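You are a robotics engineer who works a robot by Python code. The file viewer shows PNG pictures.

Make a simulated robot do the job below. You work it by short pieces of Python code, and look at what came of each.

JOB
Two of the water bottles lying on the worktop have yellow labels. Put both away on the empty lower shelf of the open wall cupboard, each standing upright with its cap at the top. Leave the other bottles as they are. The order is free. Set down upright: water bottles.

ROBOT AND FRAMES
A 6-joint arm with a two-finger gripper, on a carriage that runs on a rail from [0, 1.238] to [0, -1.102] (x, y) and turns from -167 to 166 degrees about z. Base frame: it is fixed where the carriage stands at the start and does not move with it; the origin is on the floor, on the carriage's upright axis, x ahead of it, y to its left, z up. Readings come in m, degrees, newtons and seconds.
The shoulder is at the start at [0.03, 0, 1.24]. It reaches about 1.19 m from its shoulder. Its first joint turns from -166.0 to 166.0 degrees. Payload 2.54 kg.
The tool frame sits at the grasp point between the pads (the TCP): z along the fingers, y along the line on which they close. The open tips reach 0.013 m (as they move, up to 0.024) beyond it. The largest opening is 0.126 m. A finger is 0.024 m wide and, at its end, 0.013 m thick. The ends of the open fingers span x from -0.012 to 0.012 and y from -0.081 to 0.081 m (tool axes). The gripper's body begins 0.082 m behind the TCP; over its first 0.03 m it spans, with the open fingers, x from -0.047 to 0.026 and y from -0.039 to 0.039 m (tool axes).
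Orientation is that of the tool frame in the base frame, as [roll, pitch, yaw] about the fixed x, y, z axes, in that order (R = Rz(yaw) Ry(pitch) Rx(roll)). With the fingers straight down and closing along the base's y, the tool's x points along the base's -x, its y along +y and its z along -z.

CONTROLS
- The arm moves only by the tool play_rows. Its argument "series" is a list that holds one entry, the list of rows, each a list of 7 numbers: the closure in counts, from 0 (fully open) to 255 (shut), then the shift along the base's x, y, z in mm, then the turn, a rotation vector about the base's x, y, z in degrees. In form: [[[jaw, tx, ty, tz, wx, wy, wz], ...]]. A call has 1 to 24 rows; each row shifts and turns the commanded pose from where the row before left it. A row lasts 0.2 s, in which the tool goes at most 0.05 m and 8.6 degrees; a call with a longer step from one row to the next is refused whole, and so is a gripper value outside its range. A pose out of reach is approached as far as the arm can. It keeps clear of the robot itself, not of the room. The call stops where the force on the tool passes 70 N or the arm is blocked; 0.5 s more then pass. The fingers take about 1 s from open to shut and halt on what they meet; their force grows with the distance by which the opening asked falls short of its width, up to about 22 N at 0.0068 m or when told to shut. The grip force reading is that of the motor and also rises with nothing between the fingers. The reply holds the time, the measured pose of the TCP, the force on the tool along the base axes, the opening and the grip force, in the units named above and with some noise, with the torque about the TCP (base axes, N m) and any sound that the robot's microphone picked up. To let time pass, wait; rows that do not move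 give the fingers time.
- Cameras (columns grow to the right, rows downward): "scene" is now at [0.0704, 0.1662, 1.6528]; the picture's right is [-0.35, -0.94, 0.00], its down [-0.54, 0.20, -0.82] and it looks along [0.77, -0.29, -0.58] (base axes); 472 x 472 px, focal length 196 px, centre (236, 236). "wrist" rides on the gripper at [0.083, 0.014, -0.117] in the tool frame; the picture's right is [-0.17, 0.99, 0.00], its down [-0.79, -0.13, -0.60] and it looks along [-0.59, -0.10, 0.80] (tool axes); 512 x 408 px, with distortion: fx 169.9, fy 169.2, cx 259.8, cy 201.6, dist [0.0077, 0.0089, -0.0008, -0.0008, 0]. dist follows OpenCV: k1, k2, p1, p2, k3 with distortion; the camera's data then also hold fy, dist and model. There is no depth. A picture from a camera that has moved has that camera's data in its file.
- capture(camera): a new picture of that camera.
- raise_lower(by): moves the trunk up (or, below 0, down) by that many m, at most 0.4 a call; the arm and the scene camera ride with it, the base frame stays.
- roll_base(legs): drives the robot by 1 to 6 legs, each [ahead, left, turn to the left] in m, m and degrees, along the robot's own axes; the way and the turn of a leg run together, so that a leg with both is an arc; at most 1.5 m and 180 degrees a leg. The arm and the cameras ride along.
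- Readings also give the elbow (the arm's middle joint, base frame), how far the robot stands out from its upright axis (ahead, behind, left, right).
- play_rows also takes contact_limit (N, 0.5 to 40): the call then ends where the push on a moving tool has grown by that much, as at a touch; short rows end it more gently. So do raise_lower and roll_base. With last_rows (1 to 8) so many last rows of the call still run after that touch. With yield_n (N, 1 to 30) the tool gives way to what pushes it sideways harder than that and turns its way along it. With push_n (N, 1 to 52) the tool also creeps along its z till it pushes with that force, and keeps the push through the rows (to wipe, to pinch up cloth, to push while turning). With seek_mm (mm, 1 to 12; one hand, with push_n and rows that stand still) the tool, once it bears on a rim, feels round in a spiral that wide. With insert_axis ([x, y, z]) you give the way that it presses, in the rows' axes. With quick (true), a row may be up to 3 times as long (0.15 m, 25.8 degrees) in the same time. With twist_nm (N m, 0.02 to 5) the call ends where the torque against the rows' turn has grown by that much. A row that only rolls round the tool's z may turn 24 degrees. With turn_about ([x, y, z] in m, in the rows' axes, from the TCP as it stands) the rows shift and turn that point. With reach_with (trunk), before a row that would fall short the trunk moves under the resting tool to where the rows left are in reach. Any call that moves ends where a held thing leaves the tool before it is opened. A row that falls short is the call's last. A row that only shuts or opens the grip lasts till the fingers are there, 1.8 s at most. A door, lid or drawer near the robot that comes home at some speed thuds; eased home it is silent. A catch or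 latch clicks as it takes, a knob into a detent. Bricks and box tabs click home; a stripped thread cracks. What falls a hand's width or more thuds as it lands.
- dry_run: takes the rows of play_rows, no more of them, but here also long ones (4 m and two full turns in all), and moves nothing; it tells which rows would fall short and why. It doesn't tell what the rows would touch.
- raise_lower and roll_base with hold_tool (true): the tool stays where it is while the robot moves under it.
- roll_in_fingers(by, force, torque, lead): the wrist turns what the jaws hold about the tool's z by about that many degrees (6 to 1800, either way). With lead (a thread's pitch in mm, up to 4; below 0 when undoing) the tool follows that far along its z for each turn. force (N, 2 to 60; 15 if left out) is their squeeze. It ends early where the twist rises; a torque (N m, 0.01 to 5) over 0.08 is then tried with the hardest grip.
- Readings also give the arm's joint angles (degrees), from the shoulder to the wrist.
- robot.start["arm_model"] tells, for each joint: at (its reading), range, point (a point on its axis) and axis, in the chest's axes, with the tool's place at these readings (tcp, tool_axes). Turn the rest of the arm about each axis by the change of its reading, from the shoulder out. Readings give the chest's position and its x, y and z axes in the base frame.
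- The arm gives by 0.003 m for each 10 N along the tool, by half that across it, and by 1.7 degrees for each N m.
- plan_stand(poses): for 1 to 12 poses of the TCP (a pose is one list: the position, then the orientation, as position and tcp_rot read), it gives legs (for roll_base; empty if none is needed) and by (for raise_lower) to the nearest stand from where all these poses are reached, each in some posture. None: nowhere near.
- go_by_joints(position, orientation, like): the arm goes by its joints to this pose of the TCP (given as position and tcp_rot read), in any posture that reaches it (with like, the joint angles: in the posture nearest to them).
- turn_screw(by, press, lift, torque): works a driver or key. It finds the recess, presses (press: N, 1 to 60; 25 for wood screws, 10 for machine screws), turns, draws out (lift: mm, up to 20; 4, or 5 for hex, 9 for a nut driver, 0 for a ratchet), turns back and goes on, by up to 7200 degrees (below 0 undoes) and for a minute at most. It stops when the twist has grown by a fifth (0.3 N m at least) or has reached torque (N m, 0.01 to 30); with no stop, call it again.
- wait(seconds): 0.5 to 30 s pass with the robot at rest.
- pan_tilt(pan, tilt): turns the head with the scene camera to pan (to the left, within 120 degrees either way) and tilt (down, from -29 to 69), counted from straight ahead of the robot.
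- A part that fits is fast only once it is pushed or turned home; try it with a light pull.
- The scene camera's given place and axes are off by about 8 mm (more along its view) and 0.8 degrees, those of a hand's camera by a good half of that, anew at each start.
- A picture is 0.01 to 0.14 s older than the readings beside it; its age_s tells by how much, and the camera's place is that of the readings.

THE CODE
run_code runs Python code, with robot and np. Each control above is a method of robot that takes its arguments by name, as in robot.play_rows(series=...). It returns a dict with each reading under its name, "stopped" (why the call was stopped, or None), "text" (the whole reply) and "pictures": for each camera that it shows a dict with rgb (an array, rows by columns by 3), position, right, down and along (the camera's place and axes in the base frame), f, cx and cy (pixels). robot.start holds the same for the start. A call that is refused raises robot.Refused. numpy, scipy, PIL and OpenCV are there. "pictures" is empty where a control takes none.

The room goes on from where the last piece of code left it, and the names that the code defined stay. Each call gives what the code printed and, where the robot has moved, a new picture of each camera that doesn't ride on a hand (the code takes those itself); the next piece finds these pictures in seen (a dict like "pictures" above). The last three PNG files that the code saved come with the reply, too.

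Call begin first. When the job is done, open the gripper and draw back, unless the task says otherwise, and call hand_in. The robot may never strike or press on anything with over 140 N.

Request:
begin()

```text
The code runs in /workdir/runs/start0.
clock: 0.0
position: [0.4458, 0.0284, 1.7853]
tcp_rot: [179.9, 0.0, 180.0]
force: [-0.1, -0.9, 0.4]
wrist_torque: [0.03, -0.01, 0.0]
grip_width: 0.1246
grasp_force: 0.0
joint angles: [-3.8, 10.8, 0.0, 34.3, 0.0, 90.0, 3.9]
elbow: [0.114, 0.0072, 1.6776]
trunk travel left (down, up): [-0.461, 0.029]
robot x, y, heading: [0.0022, 0.0019, -0.1]
stands out: [0.493, 0.238, 1.468, 1.332]
chest position: [0.0001, 0.0006, 1.2404]
chest axes: [[1.0, 0.0, 0.0], [0.0, 1.0, 0.0], [0.0, 0.0, 1.0]]
head pan, tilt: [-20.5, 35.1]
at 0 s; pictures: scene
```

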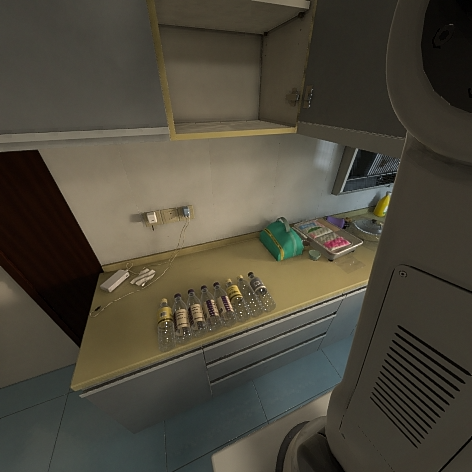

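```python
import numpy as np, cv2, json
from PIL import Image
s=robot.start
for k,v in s.items():
    if k!='pictures': print(k, ':', v)
p=s['pictures']['scene']
print({k:v for k,v in p.items() if k!='rgb'})
im=Image.fromarray(p['rgb'])
im.resize((1416,1416),Image.LANCZOS).save('a.png')
im.crop((140,250,300,370)).resize((1280,960),Image.LANCZOS).save('b.png')
w=robot.capture(camera='wrist')
print(w.keys())
pw=w['pictures']['wrist']
print({k:v for k,v in pw.items() if k!='rgb'})
Image.fromarray(pw['rgb']).resize((1024,816),Image.LANCZOS).save('c.png')
```

```text
stopped : None
text : clock: 0.0
position: [0.4458, 0.0284, 1.7853]
tcp_rot: [179.9, 0.0, 180.0]
force: [-0.1, -0.9, 0.4]
wrist_torque: [0.03, -0.01, 0.0]
grip_width: 0.1246
grasp_force: 0.0
joint angles: [-3.8, 10.8, 0.0, 34.3, 0.0, 90.0, 3.9]
elbow: [0.114, 0.0072, 1.6776]
trunk travel left (down, up): [-0.461, 0.029]
robot x, y, heading: [0.0022, 0.0019, -0.1]
stands out: [0.493, 0.238, 1.468, 1.332]
chest position: [0.0001, 0.0006, 1.2404]
chest axes: [[1.0, 0.0, 0.0], [0.0, 1.0, 0.0], [0.0, 0.0, 1.0]]
head pan, tilt: [-20.5, 35.1]
clock : 0.0
position : [0.4458, 0.0284, 1.7853]
tcp_rot : [179.9, 0.0, 180.0]
force : [-0.1, -0.9, 0.4]
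wrist_torque : [0.03, -0.01, 0.0]
grip_width : 0.1246
grasp_force : 0.0
joint angles : [-3.8, 10.8, 0.0, 34.3, 0.0, 90.0, 3.9]
elbow : [0.114, 0.0072, 1.6776]
trunk travel left (down, up) : [-0.461, 0.029]
robot x, y, heading : [0.0022, 0.0019, -0.1]
stands out : [0.493, 0.238, 1.468, 1.332]
chest position : [0.0001, 0.0006, 1.2404]
chest axes : [[1.0, 0.0, 0.0], [0.0, 1.0, 0.0], [0.0, 0.0, 1.0]]
head pan, tilt : [-20.5, 35.1]
arm_model : {'at': [-3.85, 10.82, 0.0, 34.29, 0.0, 90.0, 3.85], 'range': [[-164.0, 164.0], [-52.0, 84.0], [0.0, 0.0], [28.0, 167.0], [-164.0, 164.0], [-115.0, 115.0], [-172.0, 172.0]], 'point': [[0.03, 0.0, -0.178], [0.03, 0.0, 0.0], [0.0551, 0.0017, 0.1318], [0.1138, 0.0056, 0.4392], [0.3458, 0.0212, 0.7803], [0.4456, 0.028, 0.7803], [0.4456, 0.028, 0.7153]], 'axis': [[0.0, 0.0, -1.0], [0.0, 0.0, 0.0], [0.0, 0.0, 0.0], [0.0, 0.0, 0.0], [0.9978, 0.0671, 0.0], [-0.0671, 0.9977, 0.0], [0.0, 0.0, -1.0]], 'slides': [False, False, False, False, False, False, False], 'tcp': [0.4456, 0.0279, 0.5446], 'tool_axes': [[-1.0, 0.0, 0.0], [0.0, 1.0, 0.0], [0.0, 0.0, -1.0]]}
{'position': array([0.0704, 0.1662, 1.6528]), 'right': array([-0.3499, -0.9368,  0.    ]), 'down': array([-0.5391,  0.2014, -0.8178]), 'along': array([ 0.7661, -0.2861, -0.5755]), 'f': 195.7, 'cx': 236.0, 'cy': 236.0, 'age_s': 0.123}
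dict_keys(['stopped', 'text', 'taken', 'pictures'])
{'position': array([0.3636, 0.0412, 1.9017]), 'right': array([ 1.655e-01,  9.862e-01, -1.000e-04]), 'down': array([ 0.7921, -0.1329,  0.5958]), 'along': array([ 0.5876, -0.0987, -0.8031]), 'f': 169.9, 'cx': 259.8, 'cy': 201.6, 'fy': 169.2, 'dist': array([ 0.0077,  0.0089, -0.0008, -0.0008,  0.    ]), 'model': 'radial', 'age_s': 0.106}
at 0 s; pictures: a.png, b.png, c.png
```

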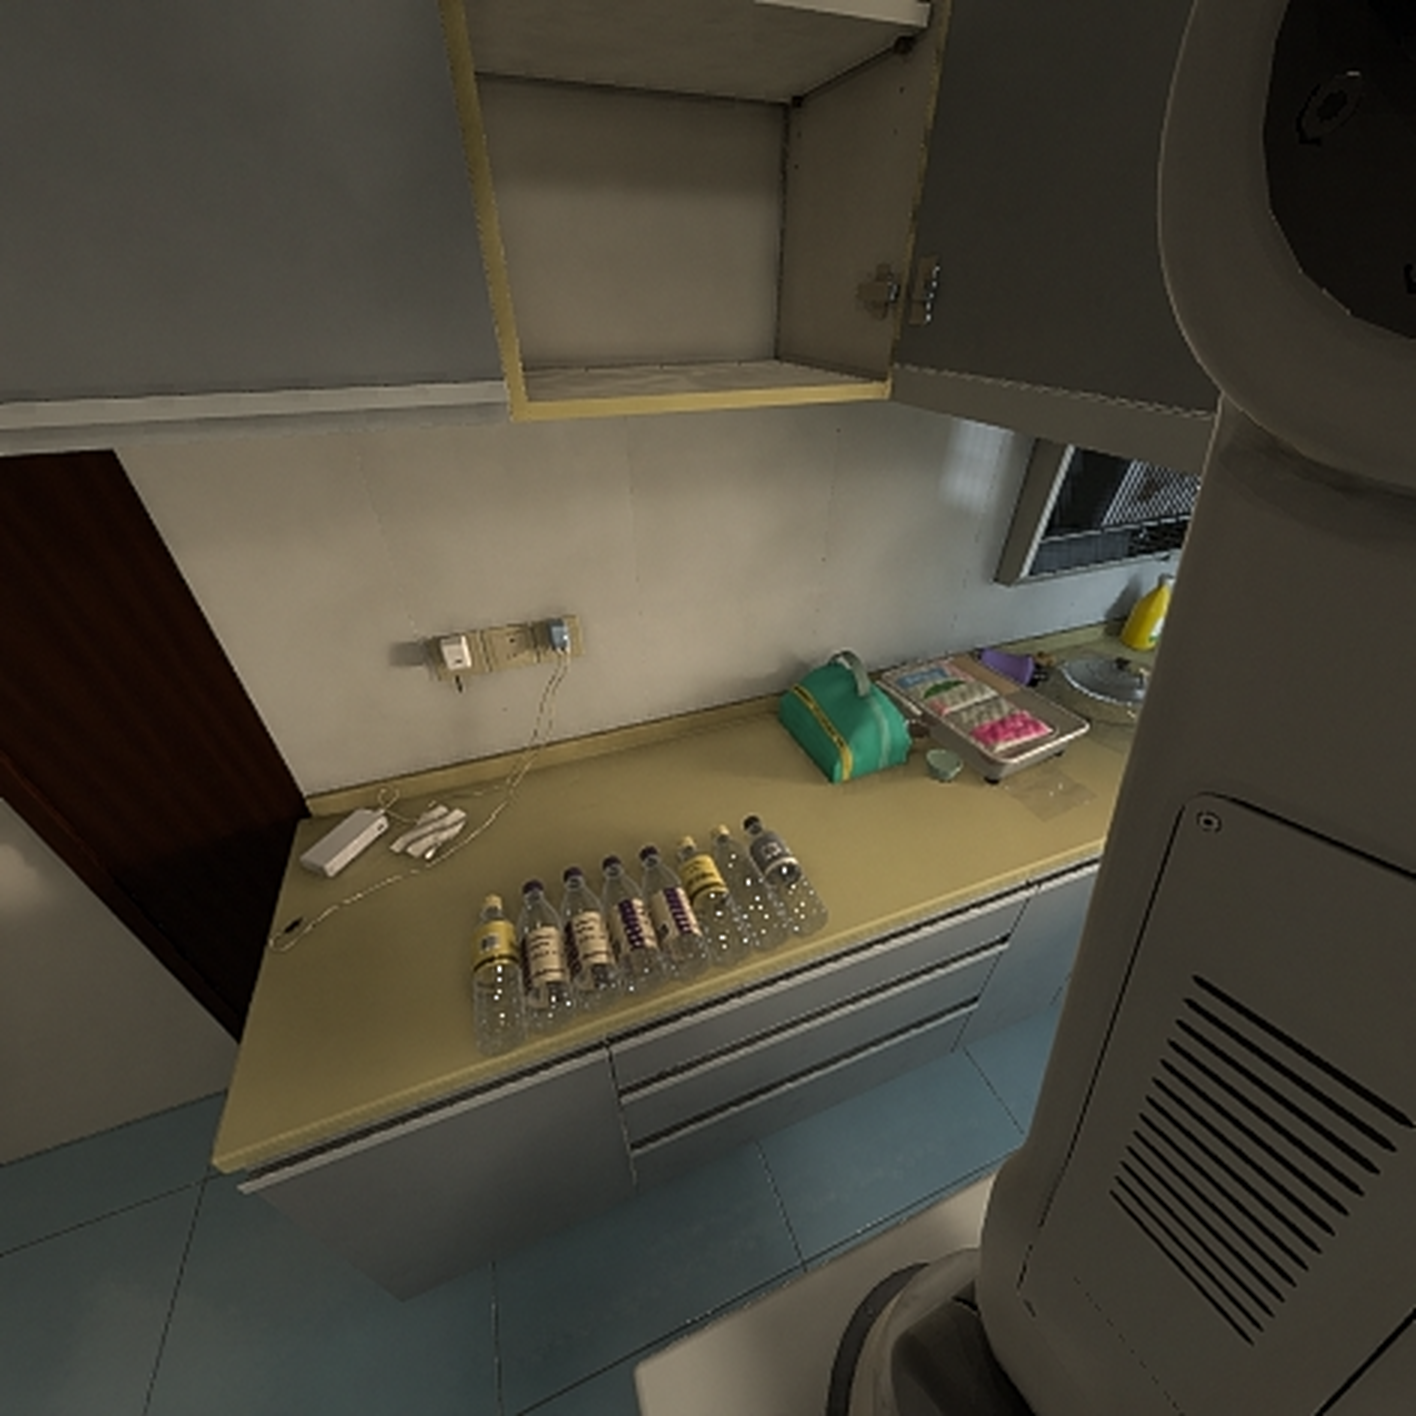

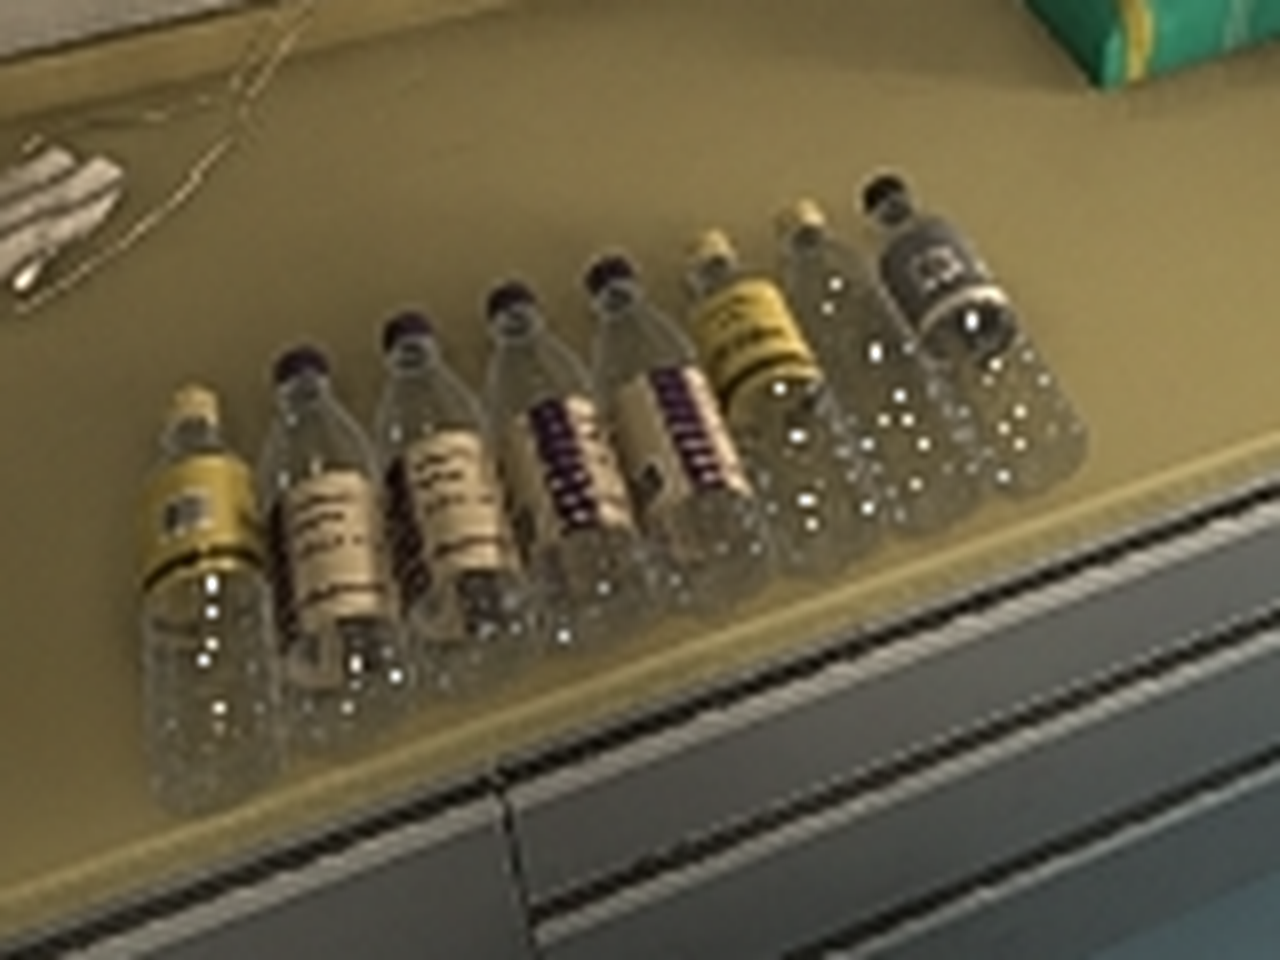

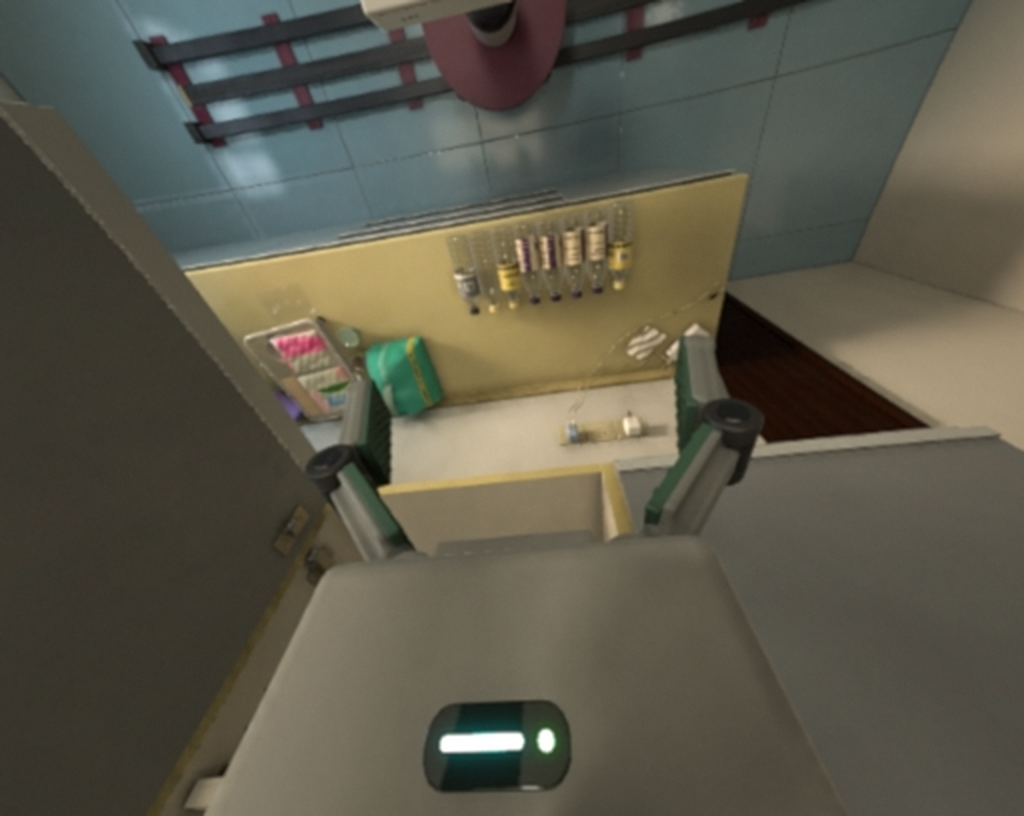

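```python
from scipy.spatial.transform import Rotation as Rot
def ray(c,u,v):
    if 'dist' in c:
        K=np.array([[c['f'],0,c['cx']],[0,c['fy'],c['cy']],[0,0,1]])
        x,y=cv2.undistortPoints(np.array([[[u,v]]],float),K,np.array(c['dist'],float)).ravel()
    else:
        x=(u-c['cx'])/c['f']; y=(v-c['cy'])/c['f']
    d=np.array(c['along'])+x*np.array(c['right'])+y*np.array(c['down'])
    return np.array(c['position']),d/np.linalg.norm(d)
def proj(c,P):
    P=np.atleast_2d(np.array(P,float))-c['position']
    X=np.stack([P@c['right'],P@c['down'],P@c['along']],1)
    if 'dist' in c:
        K=np.array([[c['f'],0,c['cx']],[0,c['fy'],c['cy']],[0,0,1]])
        return cv2.projectPoints(X,np.zeros(3),np.zeros(3),K,np.array(c['dist'],float))[0].reshape(-1,2)
    return np.stack([c['cx']+c['f']*X[:,0]/X[:,2],c['cy']+c['f']*X[:,1]/X[:,2]],1)
def tri(*obs):
    A=np.zeros((3,3));b=np.zeros(3);rs=[]
    for c,u,v in obs:
        o,d=ray(c,u,v);M=np.eye(3)-np.outer(d,d);A+=M;b+=M@o;rs.append((o,M))
    P=np.linalg.solve(A,b)
    return P.round(4),[round(float(np.linalg.norm(M@(P-o))),4) for o,M in rs]
def onplane(c,u,v,ax,val):
    o,d=ray(c,u,v);t=(val-o[ax])/d[ax];return (o+t*d).round(4)
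def zoom(c,box,name,s=None,grid=10,gain=1.0):
    from PIL import ImageDraw
    x0,y0,x1,y1=box
    s=s or max(1,int(1200/max(x1-x0,y1-y0)))
    a=np.clip(c['rgb'].astype(float)*gain,0,255).astype(np.uint8)
    im=Image.fromarray(a).crop(box).resize(((x1-x0)*s,(y1-y0)*s),Image.BICUBIC)
    d=ImageDraw.Draw(im)
    if grid:
        for x in range((x0//grid+1)*grid,x1,grid):
            X=(x-x0+0.5)*s; d.line([(X,0),(X,8)],fill=(255,255,0)); d.text((X+2,8),str(x),fill=(255,255,0))
        for y in range((y0//grid+1)*grid,y1,grid):
            Y=(y-y0+0.5)*s; d.line([(0,Y),(8,Y)],fill=(255,255,0)); d.text((10,Y-4),str(y),fill=(255,255,0))
    im.save(name)
    return im
S0=p;W0=pw
def f3(x): return (x+0.5)/3-0.5
def f2(x): return (x+0.5)/2-0.5
pairs={'corner':((215,1165),(747,175)),'cap1':((492,902),(619,286)),'cap6':((687,843),(513,304)),'cap8':((752,822),(474,310)),'cupLL':((512,420),(612,464)),'plug':((455,650),(632,425)),'plugb':((558,632),(573,432)),'cup':((943,765),(348,337))}
for k,(a,b) in pairs.items():
    print(k,tri((S0,f3(a[0]),f3(a[1])),(W0,f2(b[0]),f2(b[1]))))
```

```text
corner (array([0.5177, 0.6248, 0.8088]), [0.0005, 0.0005])
cap1 (array([0.7307, 0.2808, 0.8757]), [0.0018, 0.0018])
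cap6 (array([ 0.7276, -0.0405,  0.8889]), [0.0013, 0.0013])
cap8 (array([ 0.722 , -0.1591,  0.902 ]), [0.0018, 0.0018])
cupLL (array([0.7587, 0.1193, 1.5477]), [0.0047, 0.0047])
plug (array([1.0364, 0.2587, 1.16  ]), [0.0064, 0.0064])
plugb (array([1.0274, 0.0881, 1.1679]), [0.0044, 0.0044])
cup (array([ 0.7516, -0.5923,  0.8788]), [0.0002, 0.0002])
at 0 s; pictures: none, as the robot has not moved
```

```python
r=robot.pan_tilt(pan=-15,tilt=0)
print(r['text'])
S1=robot.capture(camera='scene')['pictures']['scene']
print({k:v for k,v in S1.items() if k!='rgb'})
zoom(S1,(0,0,472,472),'a.png',s=3,grid=20,gain=1.5)
```

```text
clock: 1.4
position: [0.4458, 0.0284, 1.7853]
tcp_rot: [179.9, 0.0, 180.0]
force: [-0.3, -0.7, -0.3]
wrist_torque: [-0.05, -0.02, 0.0]
grip_width: 0.1246
grasp_force: 0.0
joint angles: [-3.8, 10.8, 0.0, 34.3, 0.0, 90.0, 3.9]
elbow: [0.114, 0.0072, 1.6776]
trunk travel left (down, up): [-0.461, 0.029]
robot x, y, heading: [0.0022, 0.0019, -0.1]
stands out: [0.493, 0.238, 1.468, 1.332]
chest position: [0.0001, 0.0006, 1.2404]
chest axes: [[1.0, 0.0, 0.0], [0.0, 1.0, 0.0], [0.0, 0.0, 1.0]]
head pan, tilt: [-15.0, 0.0]
{'position': array([0.077 , 0.174 , 1.7152]), 'right': array([-0.2594, -0.9658,  0.    ]), 'down': array([ 4.e-04, -1.e-04, -1.e+00]), 'along': array([ 9.658e-01, -2.594e-01,  4.000e-04]), 'f': 195.7, 'cx': 236.0, 'cy': 236.0, 'age_s': 0.131}
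at 1 s; pictures: scene, a.png
```

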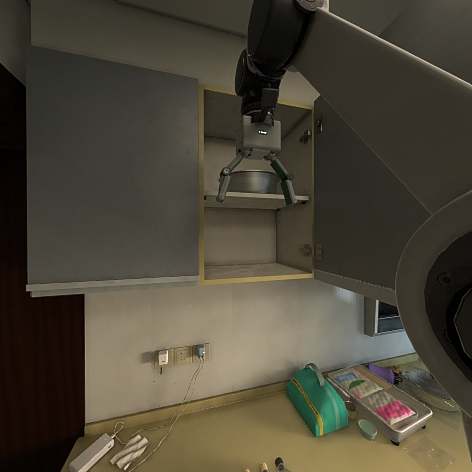

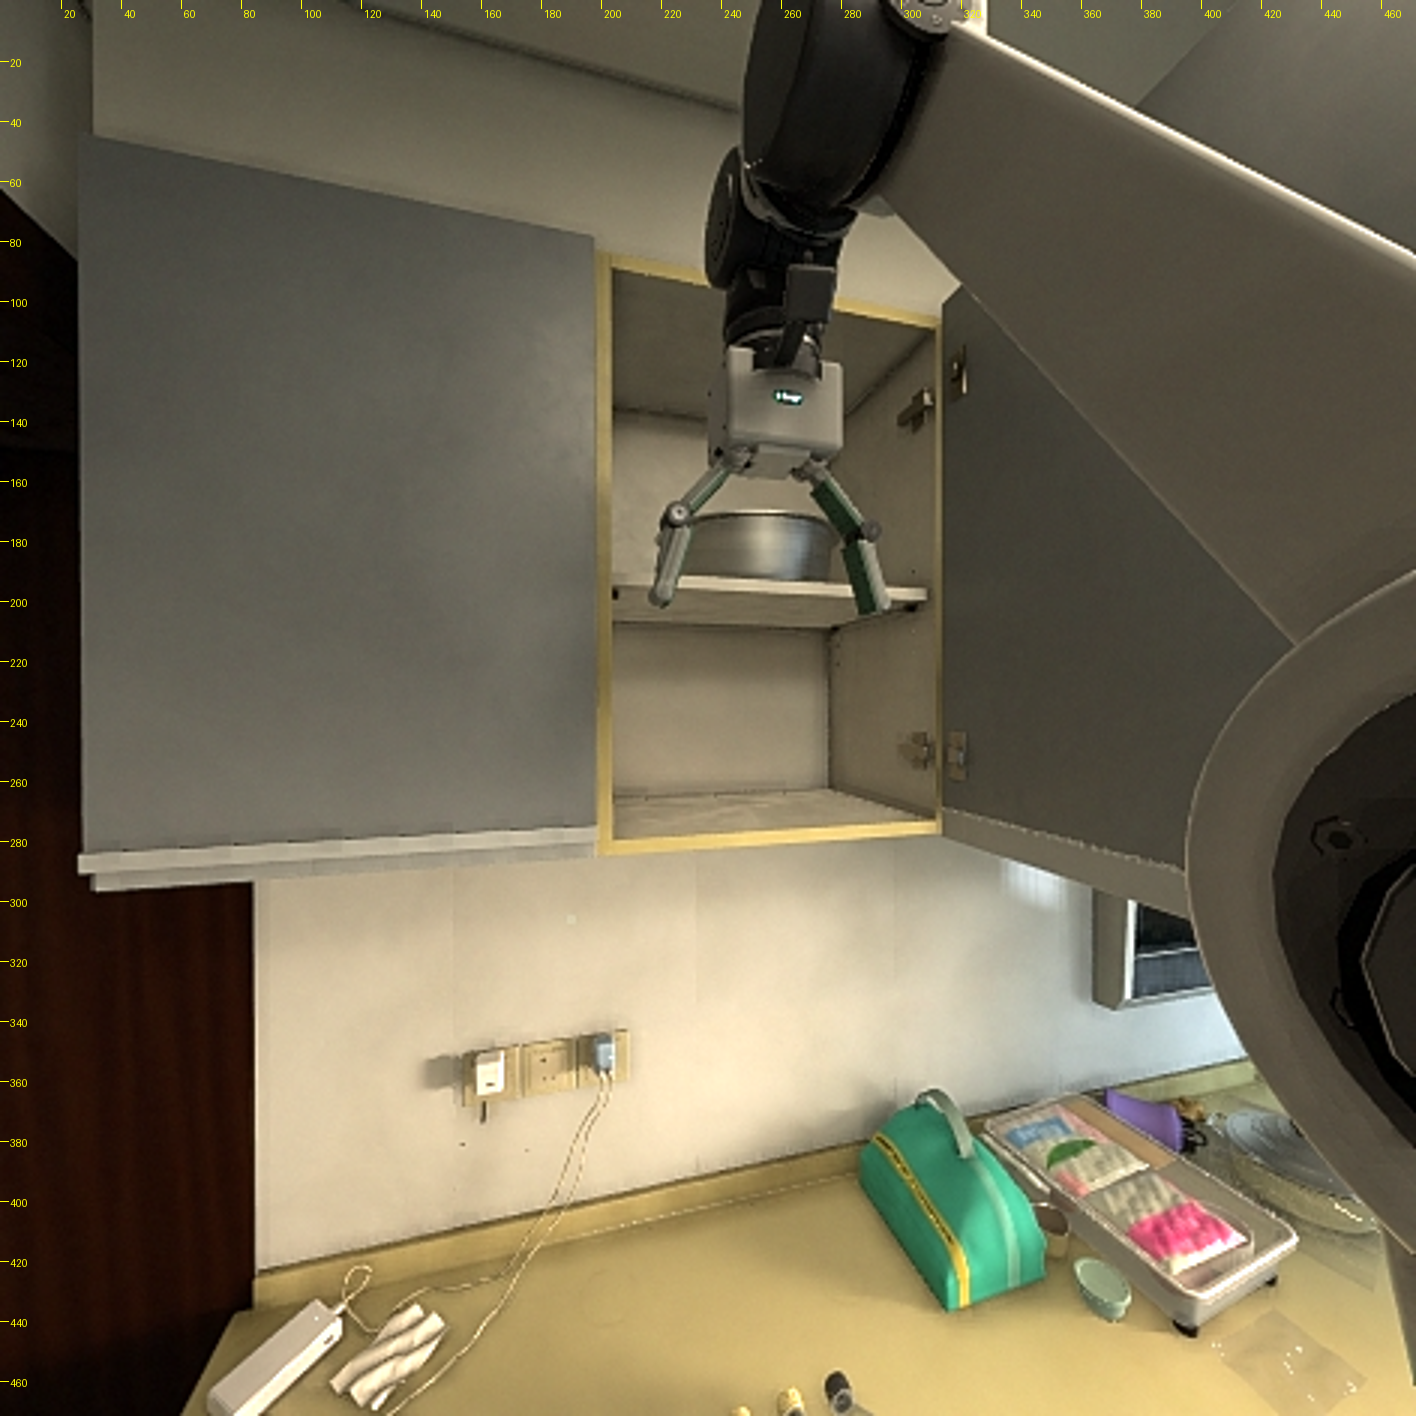

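```python
for k,(u,v) in {'LLout':(597,856),'LLin':(613,840),'LRin':(935,822),'LRout':(941,833),'shelfL':(613,586),'shelfR':(927,600)}.items():
    print(k,onplane(S1,f3(u),f3(v),0,0.755))
print('back', onplane(S1,f3(830),f3(789),0,1.05), onplane(S1,f3(830),f3(629),0,1.05))
for uv in [(945,835),(1187,912)]:
    print('door',onplane(S1,f3(uv[0]),f3(uv[1]),2,1.55))
for uv in [(330,475),(130,230),(50,107),(2,102)]:
    print('doorW',onplane(W0,f2(uv[0]),f2(uv[1]),2,1.55))

state={}
def upd(r):
    state['r']=r
    if 'position' in r:
        state['p']=np.array(r['position'],float); state['R']=Rot.from_euler('xyz',r['tcp_rot'],degrees=True)
    return r
def show(r):
    print({k:r.get(k) for k in ['stopped','clock','position','tcp_rot','force','wrist_torque','grip_width','grasp_force','joint angles','elbow']})
    known=['clock','position','tcp_rot','force','wrist_torque','grip_width','grasp_force','joint angles','elbow','trunk travel','robot x','stands out','chest','head pan']
    for l in r['text'].split('\n'):
        if not any(l.startswith(k) for k in known): print('  >>',l)
upd(r)
print(robot.dry_run(series=[[[0,100,50,-600,0,0,0]]])['text'])
```

```text
LLout [0.755  0.1238 1.5483]
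LLin [0.755  0.1058 1.5654]
LRin [ 0.755  -0.3202  1.5648]
LRout [ 0.755  -0.3294  1.5497]
shelfL [0.755  0.1058 1.8564]
shelfR [ 0.755  -0.3079  1.8603]
back [ 1.05   -0.3149  1.5703] [ 1.05   -0.3149  1.861 ]
door [ 0.7415 -0.3255  1.55  ]
door [ 0.438  -0.3262  1.55  ]
doorW [ 0.707  -0.3093  1.55  ]
doorW [ 0.3672 -0.3198  1.55  ]
doorW [ 0.289  -0.3032  1.55  ]
doorW [ 0.2837 -0.3327  1.55  ]
every row is in reach
at 1 s; pictures: scene
```

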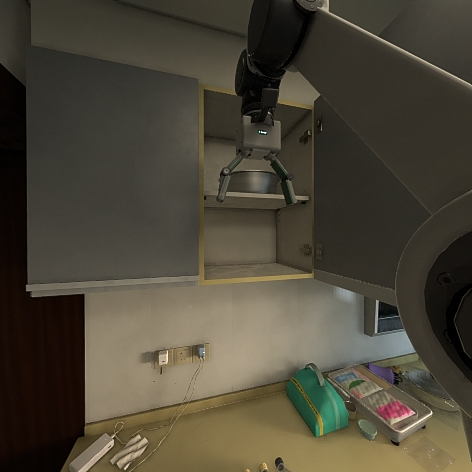

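```python
state['jaw']=0
def E(r,p,y): return Rot.from_euler('xyz',[r,p,y],degrees=True)
def rows_to(P=None,R=None,jaw=None,step=0.03,astep=6,ease=False,p0=None,R0=None):
    p0=state['p'] if p0 is None else p0; R0=state['R'] if R0 is None else R0
    jaw=state['jaw'] if jaw is None else jaw
    d=np.zeros(3) if P is None else np.array(P,float)-p0
    w=np.zeros(3) if R is None else (R*R0.inv()).as_rotvec(degrees=True)
    n=max(1,int(np.ceil(max(np.linalg.norm(d)/step,np.linalg.norm(w)/astep))))
    if ease and n>=2:
        wt=np.array([0.3,0.7]+[1.0]*max(0,n-2)+[0.7,0.3]); wt/=wt.sum()
    else: wt=np.ones(n)/n
    return [[int(jaw)]+[float(x) for x in d*1000*k]+[float(x) for x in w*k] for k in wt]
def play(rows,verbose=True,**kw):
    for i in range(0,len(rows),24):
        r=robot.play_rows(series=[rows[i:i+24]],**kw); upd(r)
        state['jaw']=rows[min(i+23,len(rows)-1)][0]
        if r['stopped']: break
    if verbose or r['stopped']: show(r)
    return r
def move(P=None,R=None,jaw=None,step=0.03,astep=6,ease=True,verbose=True,**kw):
    return play(rows_to(P,R,jaw,step,astep,ease),verbose=verbose,**kw)
def cap(n): return robot.capture(camera=n)['pictures'][n]
DOWN=E(180,0,180)
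move([0.45,0.12,1.45],DOWN,step=0.04)
move([0.62,0.14,1.10],DOWN,step=0.04)
robot.pan_tilt(pan=-5,tilt=45)
W1=cap('wrist'); S2=cap('scene')
zoom(W1,(0,0,512,408),'a.png',s=3,grid=20)
```

```text
{'stopped': None, 'clock': 4.1, 'position': [0.4496, 0.12, 1.4499], 'tcp_rot': [179.9, 0.0, 180.0], 'force': [0.5, -0.2, 0.6], 'wrist_torque': [0.01, 0.0, 0.02], 'grip_width': 0.1246, 'grasp_force': 0.1, 'joint angles': [-15.9, -9.8, 0.0, 89.4, 0.0, 90.0, 15.9], 'elbow': [-0.0435, -0.0222, 1.6771]}
  >> joints allow a turn about the tool's z of: [150.0, -180.0]
{'stopped': None, 'clock': 7.0, 'position': [0.6185, 0.1398, 1.0995], 'tcp_rot': [179.9, 0.0, 180.0], 'force': [0.8, -0.1, -0.9], 'wrist_torque': [-0.01, -0.01, -0.01], 'grip_width': 0.1246, 'grasp_force': 0.0, 'joint angles': [-13.4, 29.1, 0.0, 135.8, 0.0, 90.0, 13.4], 'elbow': [0.2411, 0.0496, 1.6323]}
  >> joints allow a turn about the tool's z of: [150.0, -180.0]
at 9 s; pictures: scene, a.png
```

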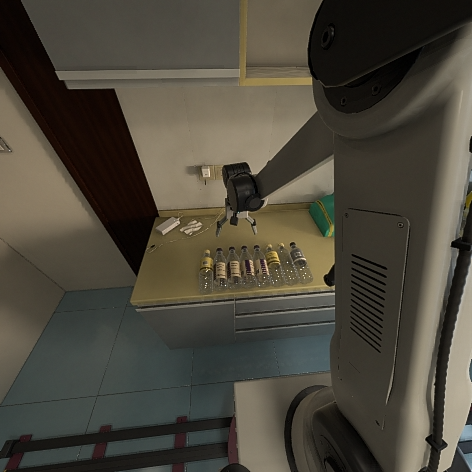

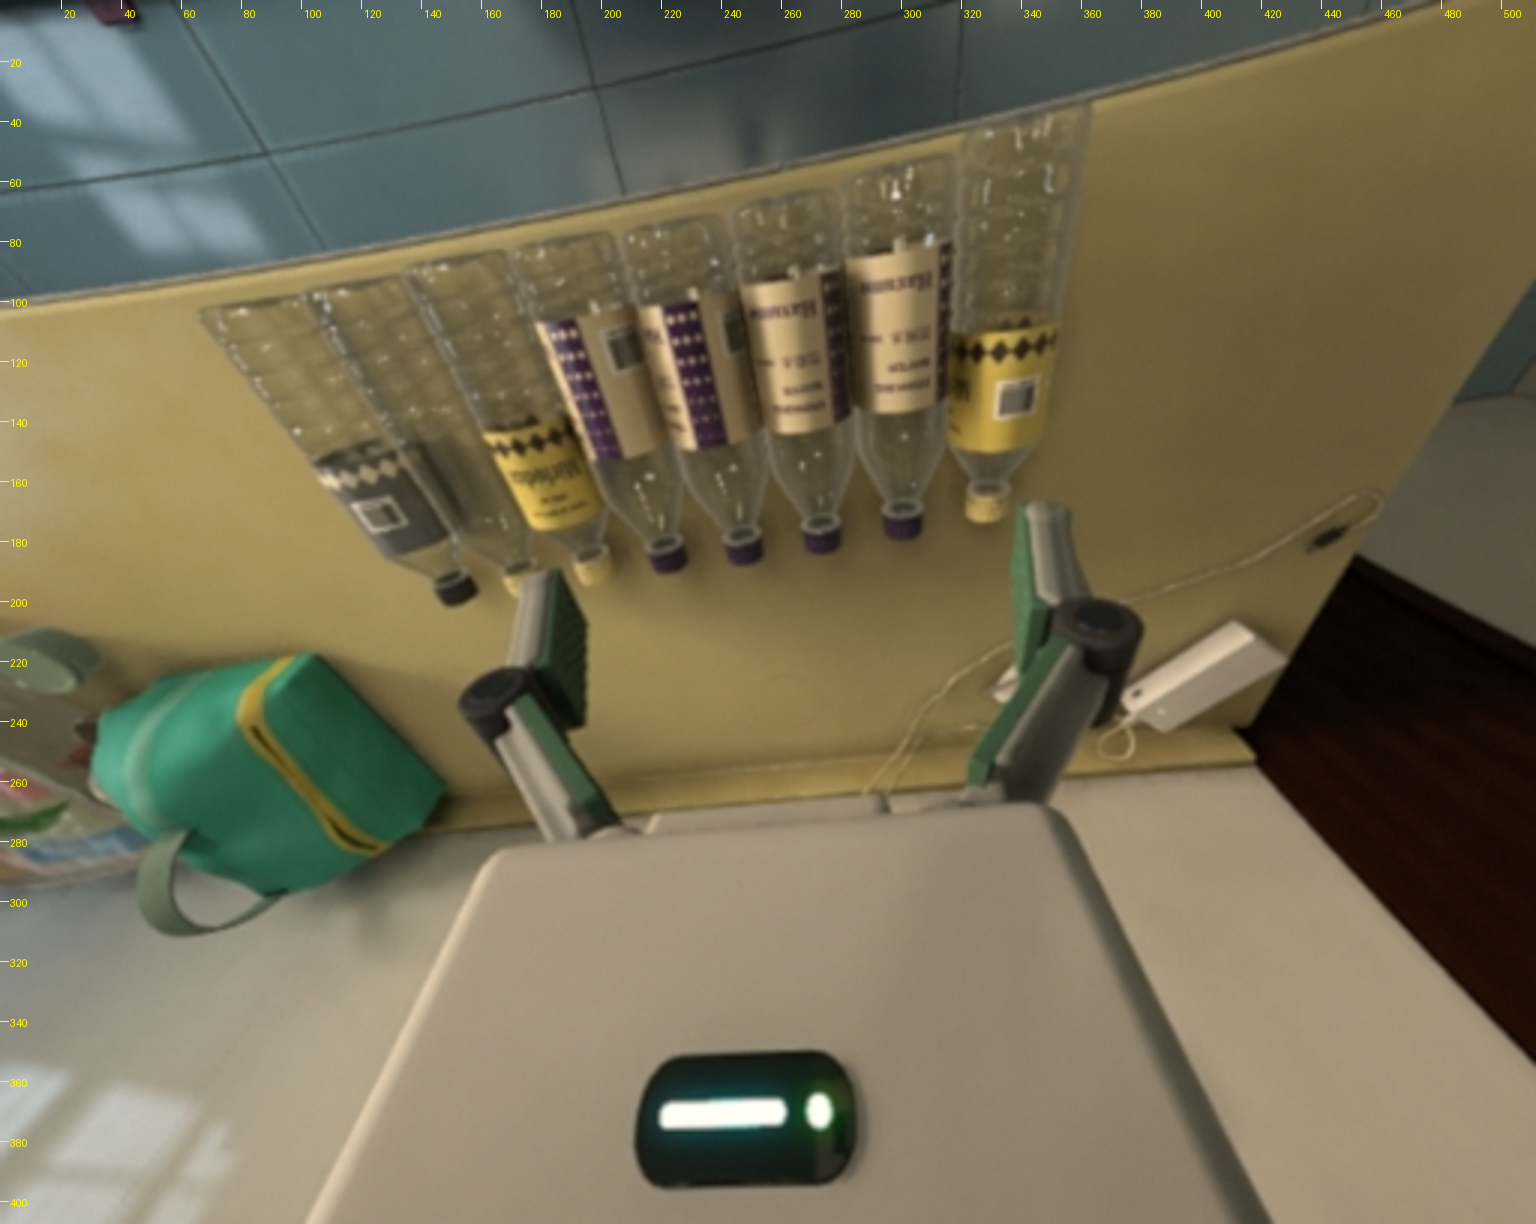

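```python
views=[W1]
for P in ([0.66,0.28,1.0],[0.66,0.12,1.0],[0.66,-0.04,1.0]):
    move(P,DOWN,verbose=False)
    robot.wait(seconds=0.5)
    views.append(cap('wrist'))
show(state['r'])
for i,n in zip((1,2,3),'abc'):
    zoom(views[i],(60,0,460,260),n+'.png',s=4,grid=20)
```

```text
{'stopped': None, 'clock': 15.8, 'position': [0.6603, -0.0391, 1.0011], 'tcp_rot': [-180.0, 0.0, -180.0], 'force': [0.0, -0.5, 0.2], 'wrist_torque': [0.03, 0.0, 0.0], 'grip_width': 0.1248, 'grasp_force': 0.0, 'joint angles': [3.5, 41.4, 0.0, 145.1, -0.1, 90.0, -3.5], 'elbow': [0.3262, -0.0191, 1.5775]}
  >> joints allow a turn about the tool's z of: [170.0, -160.0]
at 16 s; pictures: scene, a.png, b.png, c.png
```

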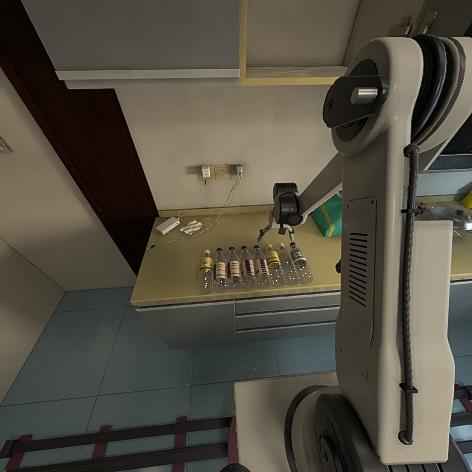

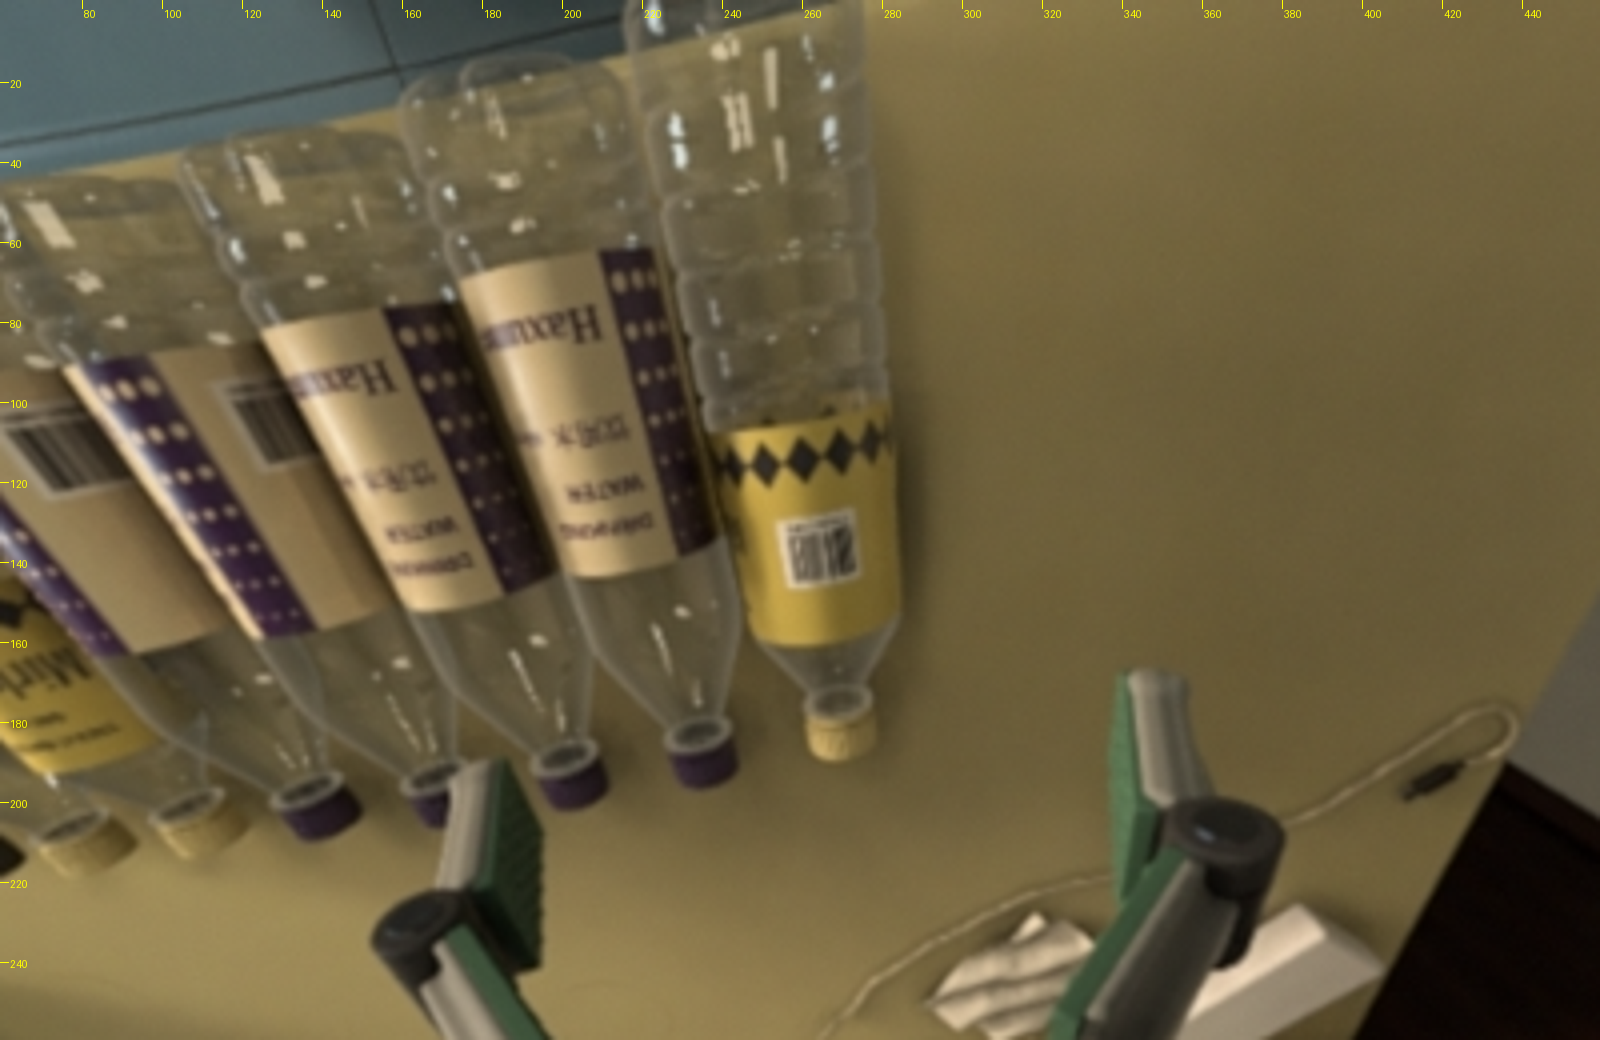

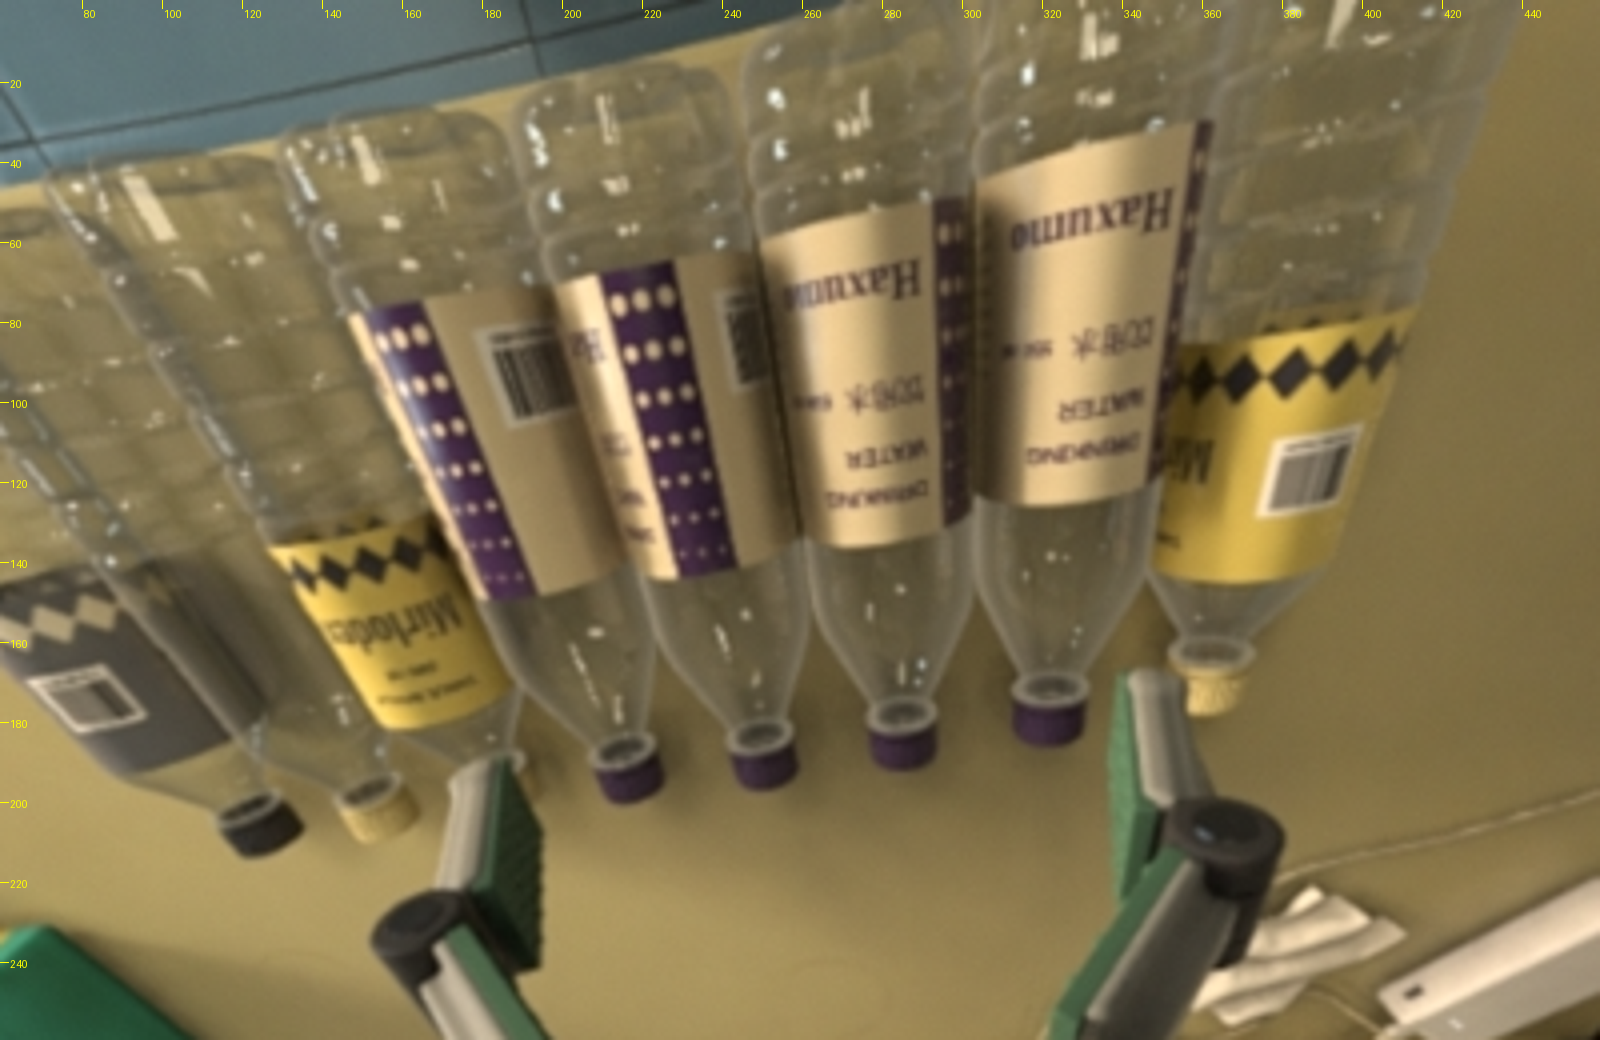

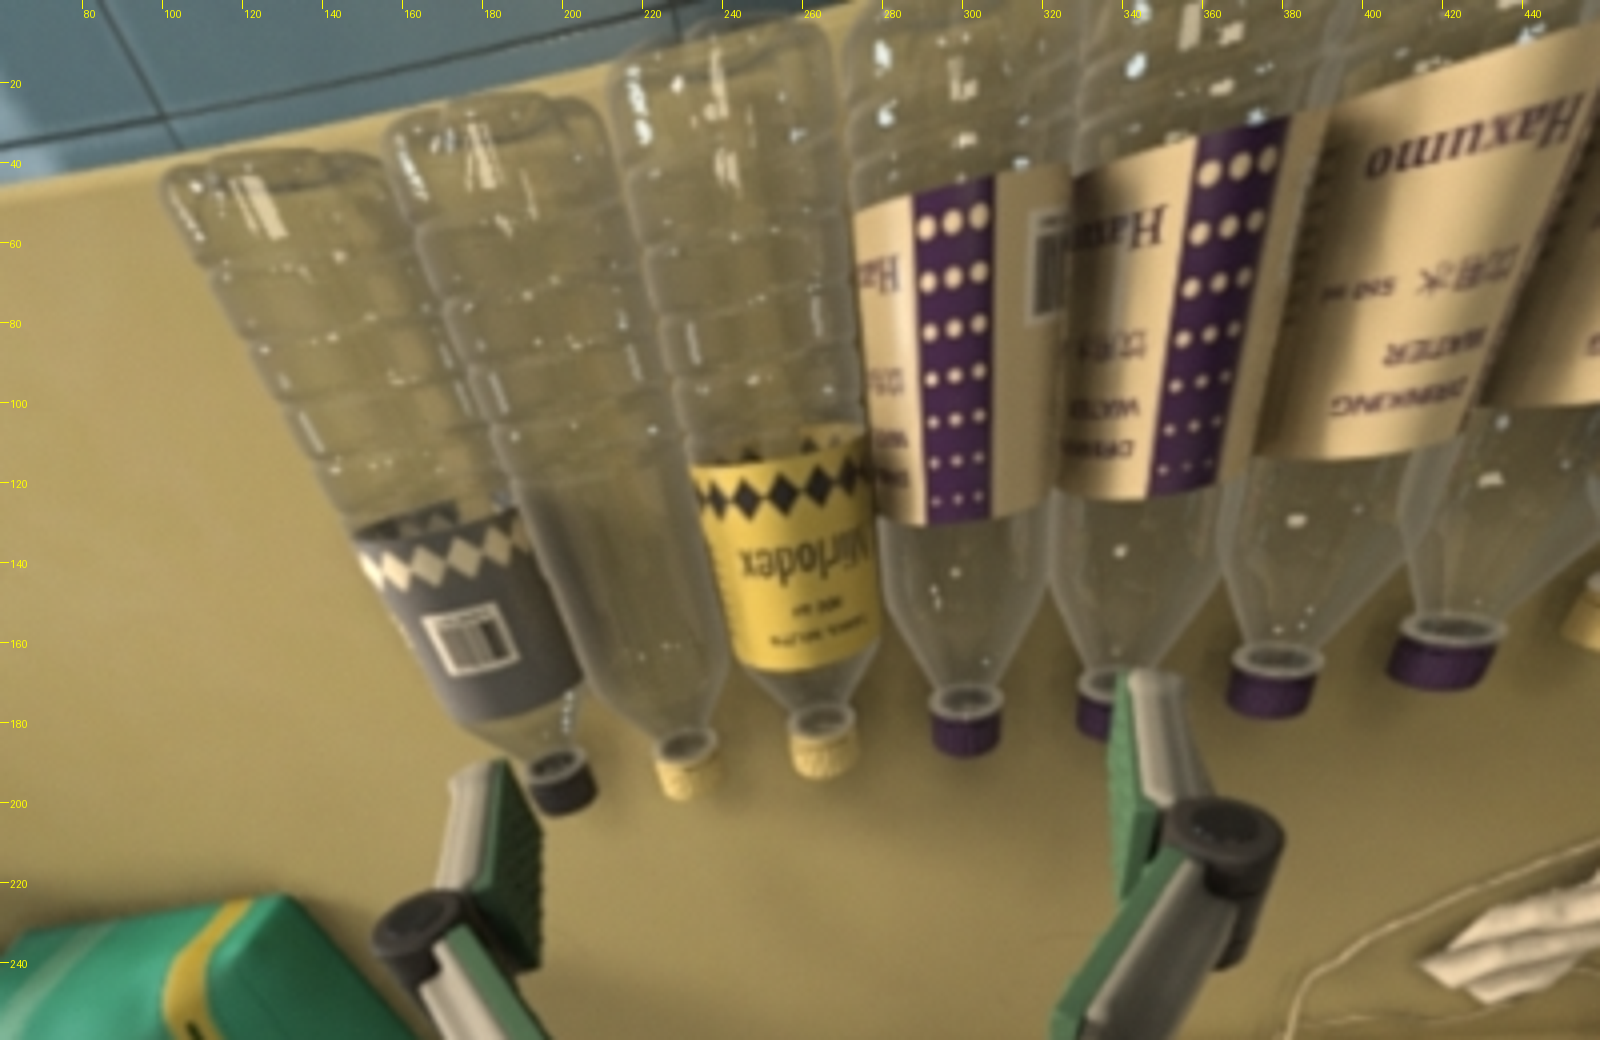

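```python
def z4(x,y): return (60+(x+0.5)/4-0.5,(y+0.5)/4-0.5)
V1,V2,V3=views[1:4]
rings={1:[(V1,838,701),(V2,1211,653)],2:[(V1,699,735),(V2,1051,689),(V3,1452,629)],3:[(V1,565,757),(V2,902,716),(V3,1277,660)],4:[(V2,761,736),(V1,440,777)],5:[(V1,308,793),(V2,624,749),(V3,966,701)],6:[(V1,187,808),(V3,822,720)],7:[(V2,367,792),(V3,685,745)],8:[(V2,249,811),(V3,556,765)]}
for k,o in rings.items():
    print(k,tri(*[(c,*z4(x,y)) for c,x,y in o]))
print('cable plug',tri((V1,*z4(1433,780)),(W1,f3(1327),f3(539))))
print('barcode1',tri((V1,*z4(819,550)),(V2,*z4(1310,472))))
print('barcode8',tri((V2,*z4(87,697)),(V3,*z4(471,640))))
def rectify(c,z,xr,yr,name=None,res=0.0005,gain=1.0):
    from PIL import ImageDraw
    xs=np.arange(xr[1],xr[0],-res); ys=np.arange(yr[1],yr[0],-res)
    X,Y=np.meshgrid(xs,ys,indexing='ij')
    P=np.stack([X.ravel(),Y.ravel(),np.full(X.size,z)],1)-c['position']
    Z=P@c['along']; x=P@c['right']/Z; y=P@c['down']/Z
    if 'dist' in c:
        k1,k2,p1,p2,k3=c['dist']; r2=x*x+y*y; g=1+k1*r2+k2*r2*r2
        x,y=x*g+2*p1*x*y+p2*(r2+2*x*x), y*g+p1*(r2+2*y*y)+2*p2*x*y
    u=(c['cx']+c['f']*x).reshape(X.shape).astype(np.float32); v=(c['cy']+c.get('fy',c['f'])*y).reshape(X.shape).astype(np.float32)
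    im=Image.fromarray(np.clip(cv2.remap(c['rgb'],u,v,cv2.INTER_CUBIC)*gain,0,255).astype(np.uint8)); d=ImageDraw.Draw(im)
    for xx in np.arange(np.ceil(xr[0]/0.02)*0.02,xr[1],0.02):
        Yp=(xr[1]-xx)/res; d.line([(0,Yp),(10,Yp)],fill=(255,255,255)); d.text((12,Yp-5),'%.2f'%xx,fill=(255,255,255))
    for yy in np.arange(np.ceil(yr[0]/0.02)*0.02,yr[1],0.02):
        Xp=(yr[1]-yy)/res; d.line([(Xp,0),(Xp,10)],fill=(255,255,255)); d.text((Xp-10,12),'%.2f'%yy,fill=(255,255,255))
    if name: im.save(name)
    return im
rectify(V1,0.88,(0.48,0.80),(0.1,0.4),'a.png',res=0.0003)
rectify(V3,0.88,(0.48,0.80),(-0.22,0.1),'b.png',res=0.0003)
rectify(W1,0.88,(0.48,1.1),(-0.4,0.6),'c.png',res=0.0007)
```

```text
1 (array([0.7233, 0.2859, 0.8442]), [0.0016, 0.0016])
2 (array([0.7304, 0.2201, 0.8446]), [0.0019, 0.0005, 0.0014])
3 (array([0.7327, 0.1542, 0.8444]), [0.0025, 0.0011, 0.0015])
4 (array([0.7337, 0.0889, 0.8419]), [0.0012, 0.0012])
5 (array([0.7307, 0.0234, 0.8442]), [0.0011, 0.0007, 0.0014])
6 (array([ 0.7305, -0.0419,  0.8431]), [0.0012, 0.0012])
7 (array([ 0.7332, -0.1069,  0.8455]), [0.0001, 0.0001])
8 (array([ 0.7347, -0.1709,  0.8449]), [0.0002, 0.0002])
cable plug (array([0.827 , 0.5791, 0.828 ]), [0.0019, 0.0019])
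barcode1 (array([0.6479, 0.2881, 0.8746]), [0.0013, 0.0013])
barcode8 (array([ 0.6591, -0.167 ,  0.8709]), [0.0009, 0.0009])
at 16 s; pictures: a.png, b.png, c.png
```

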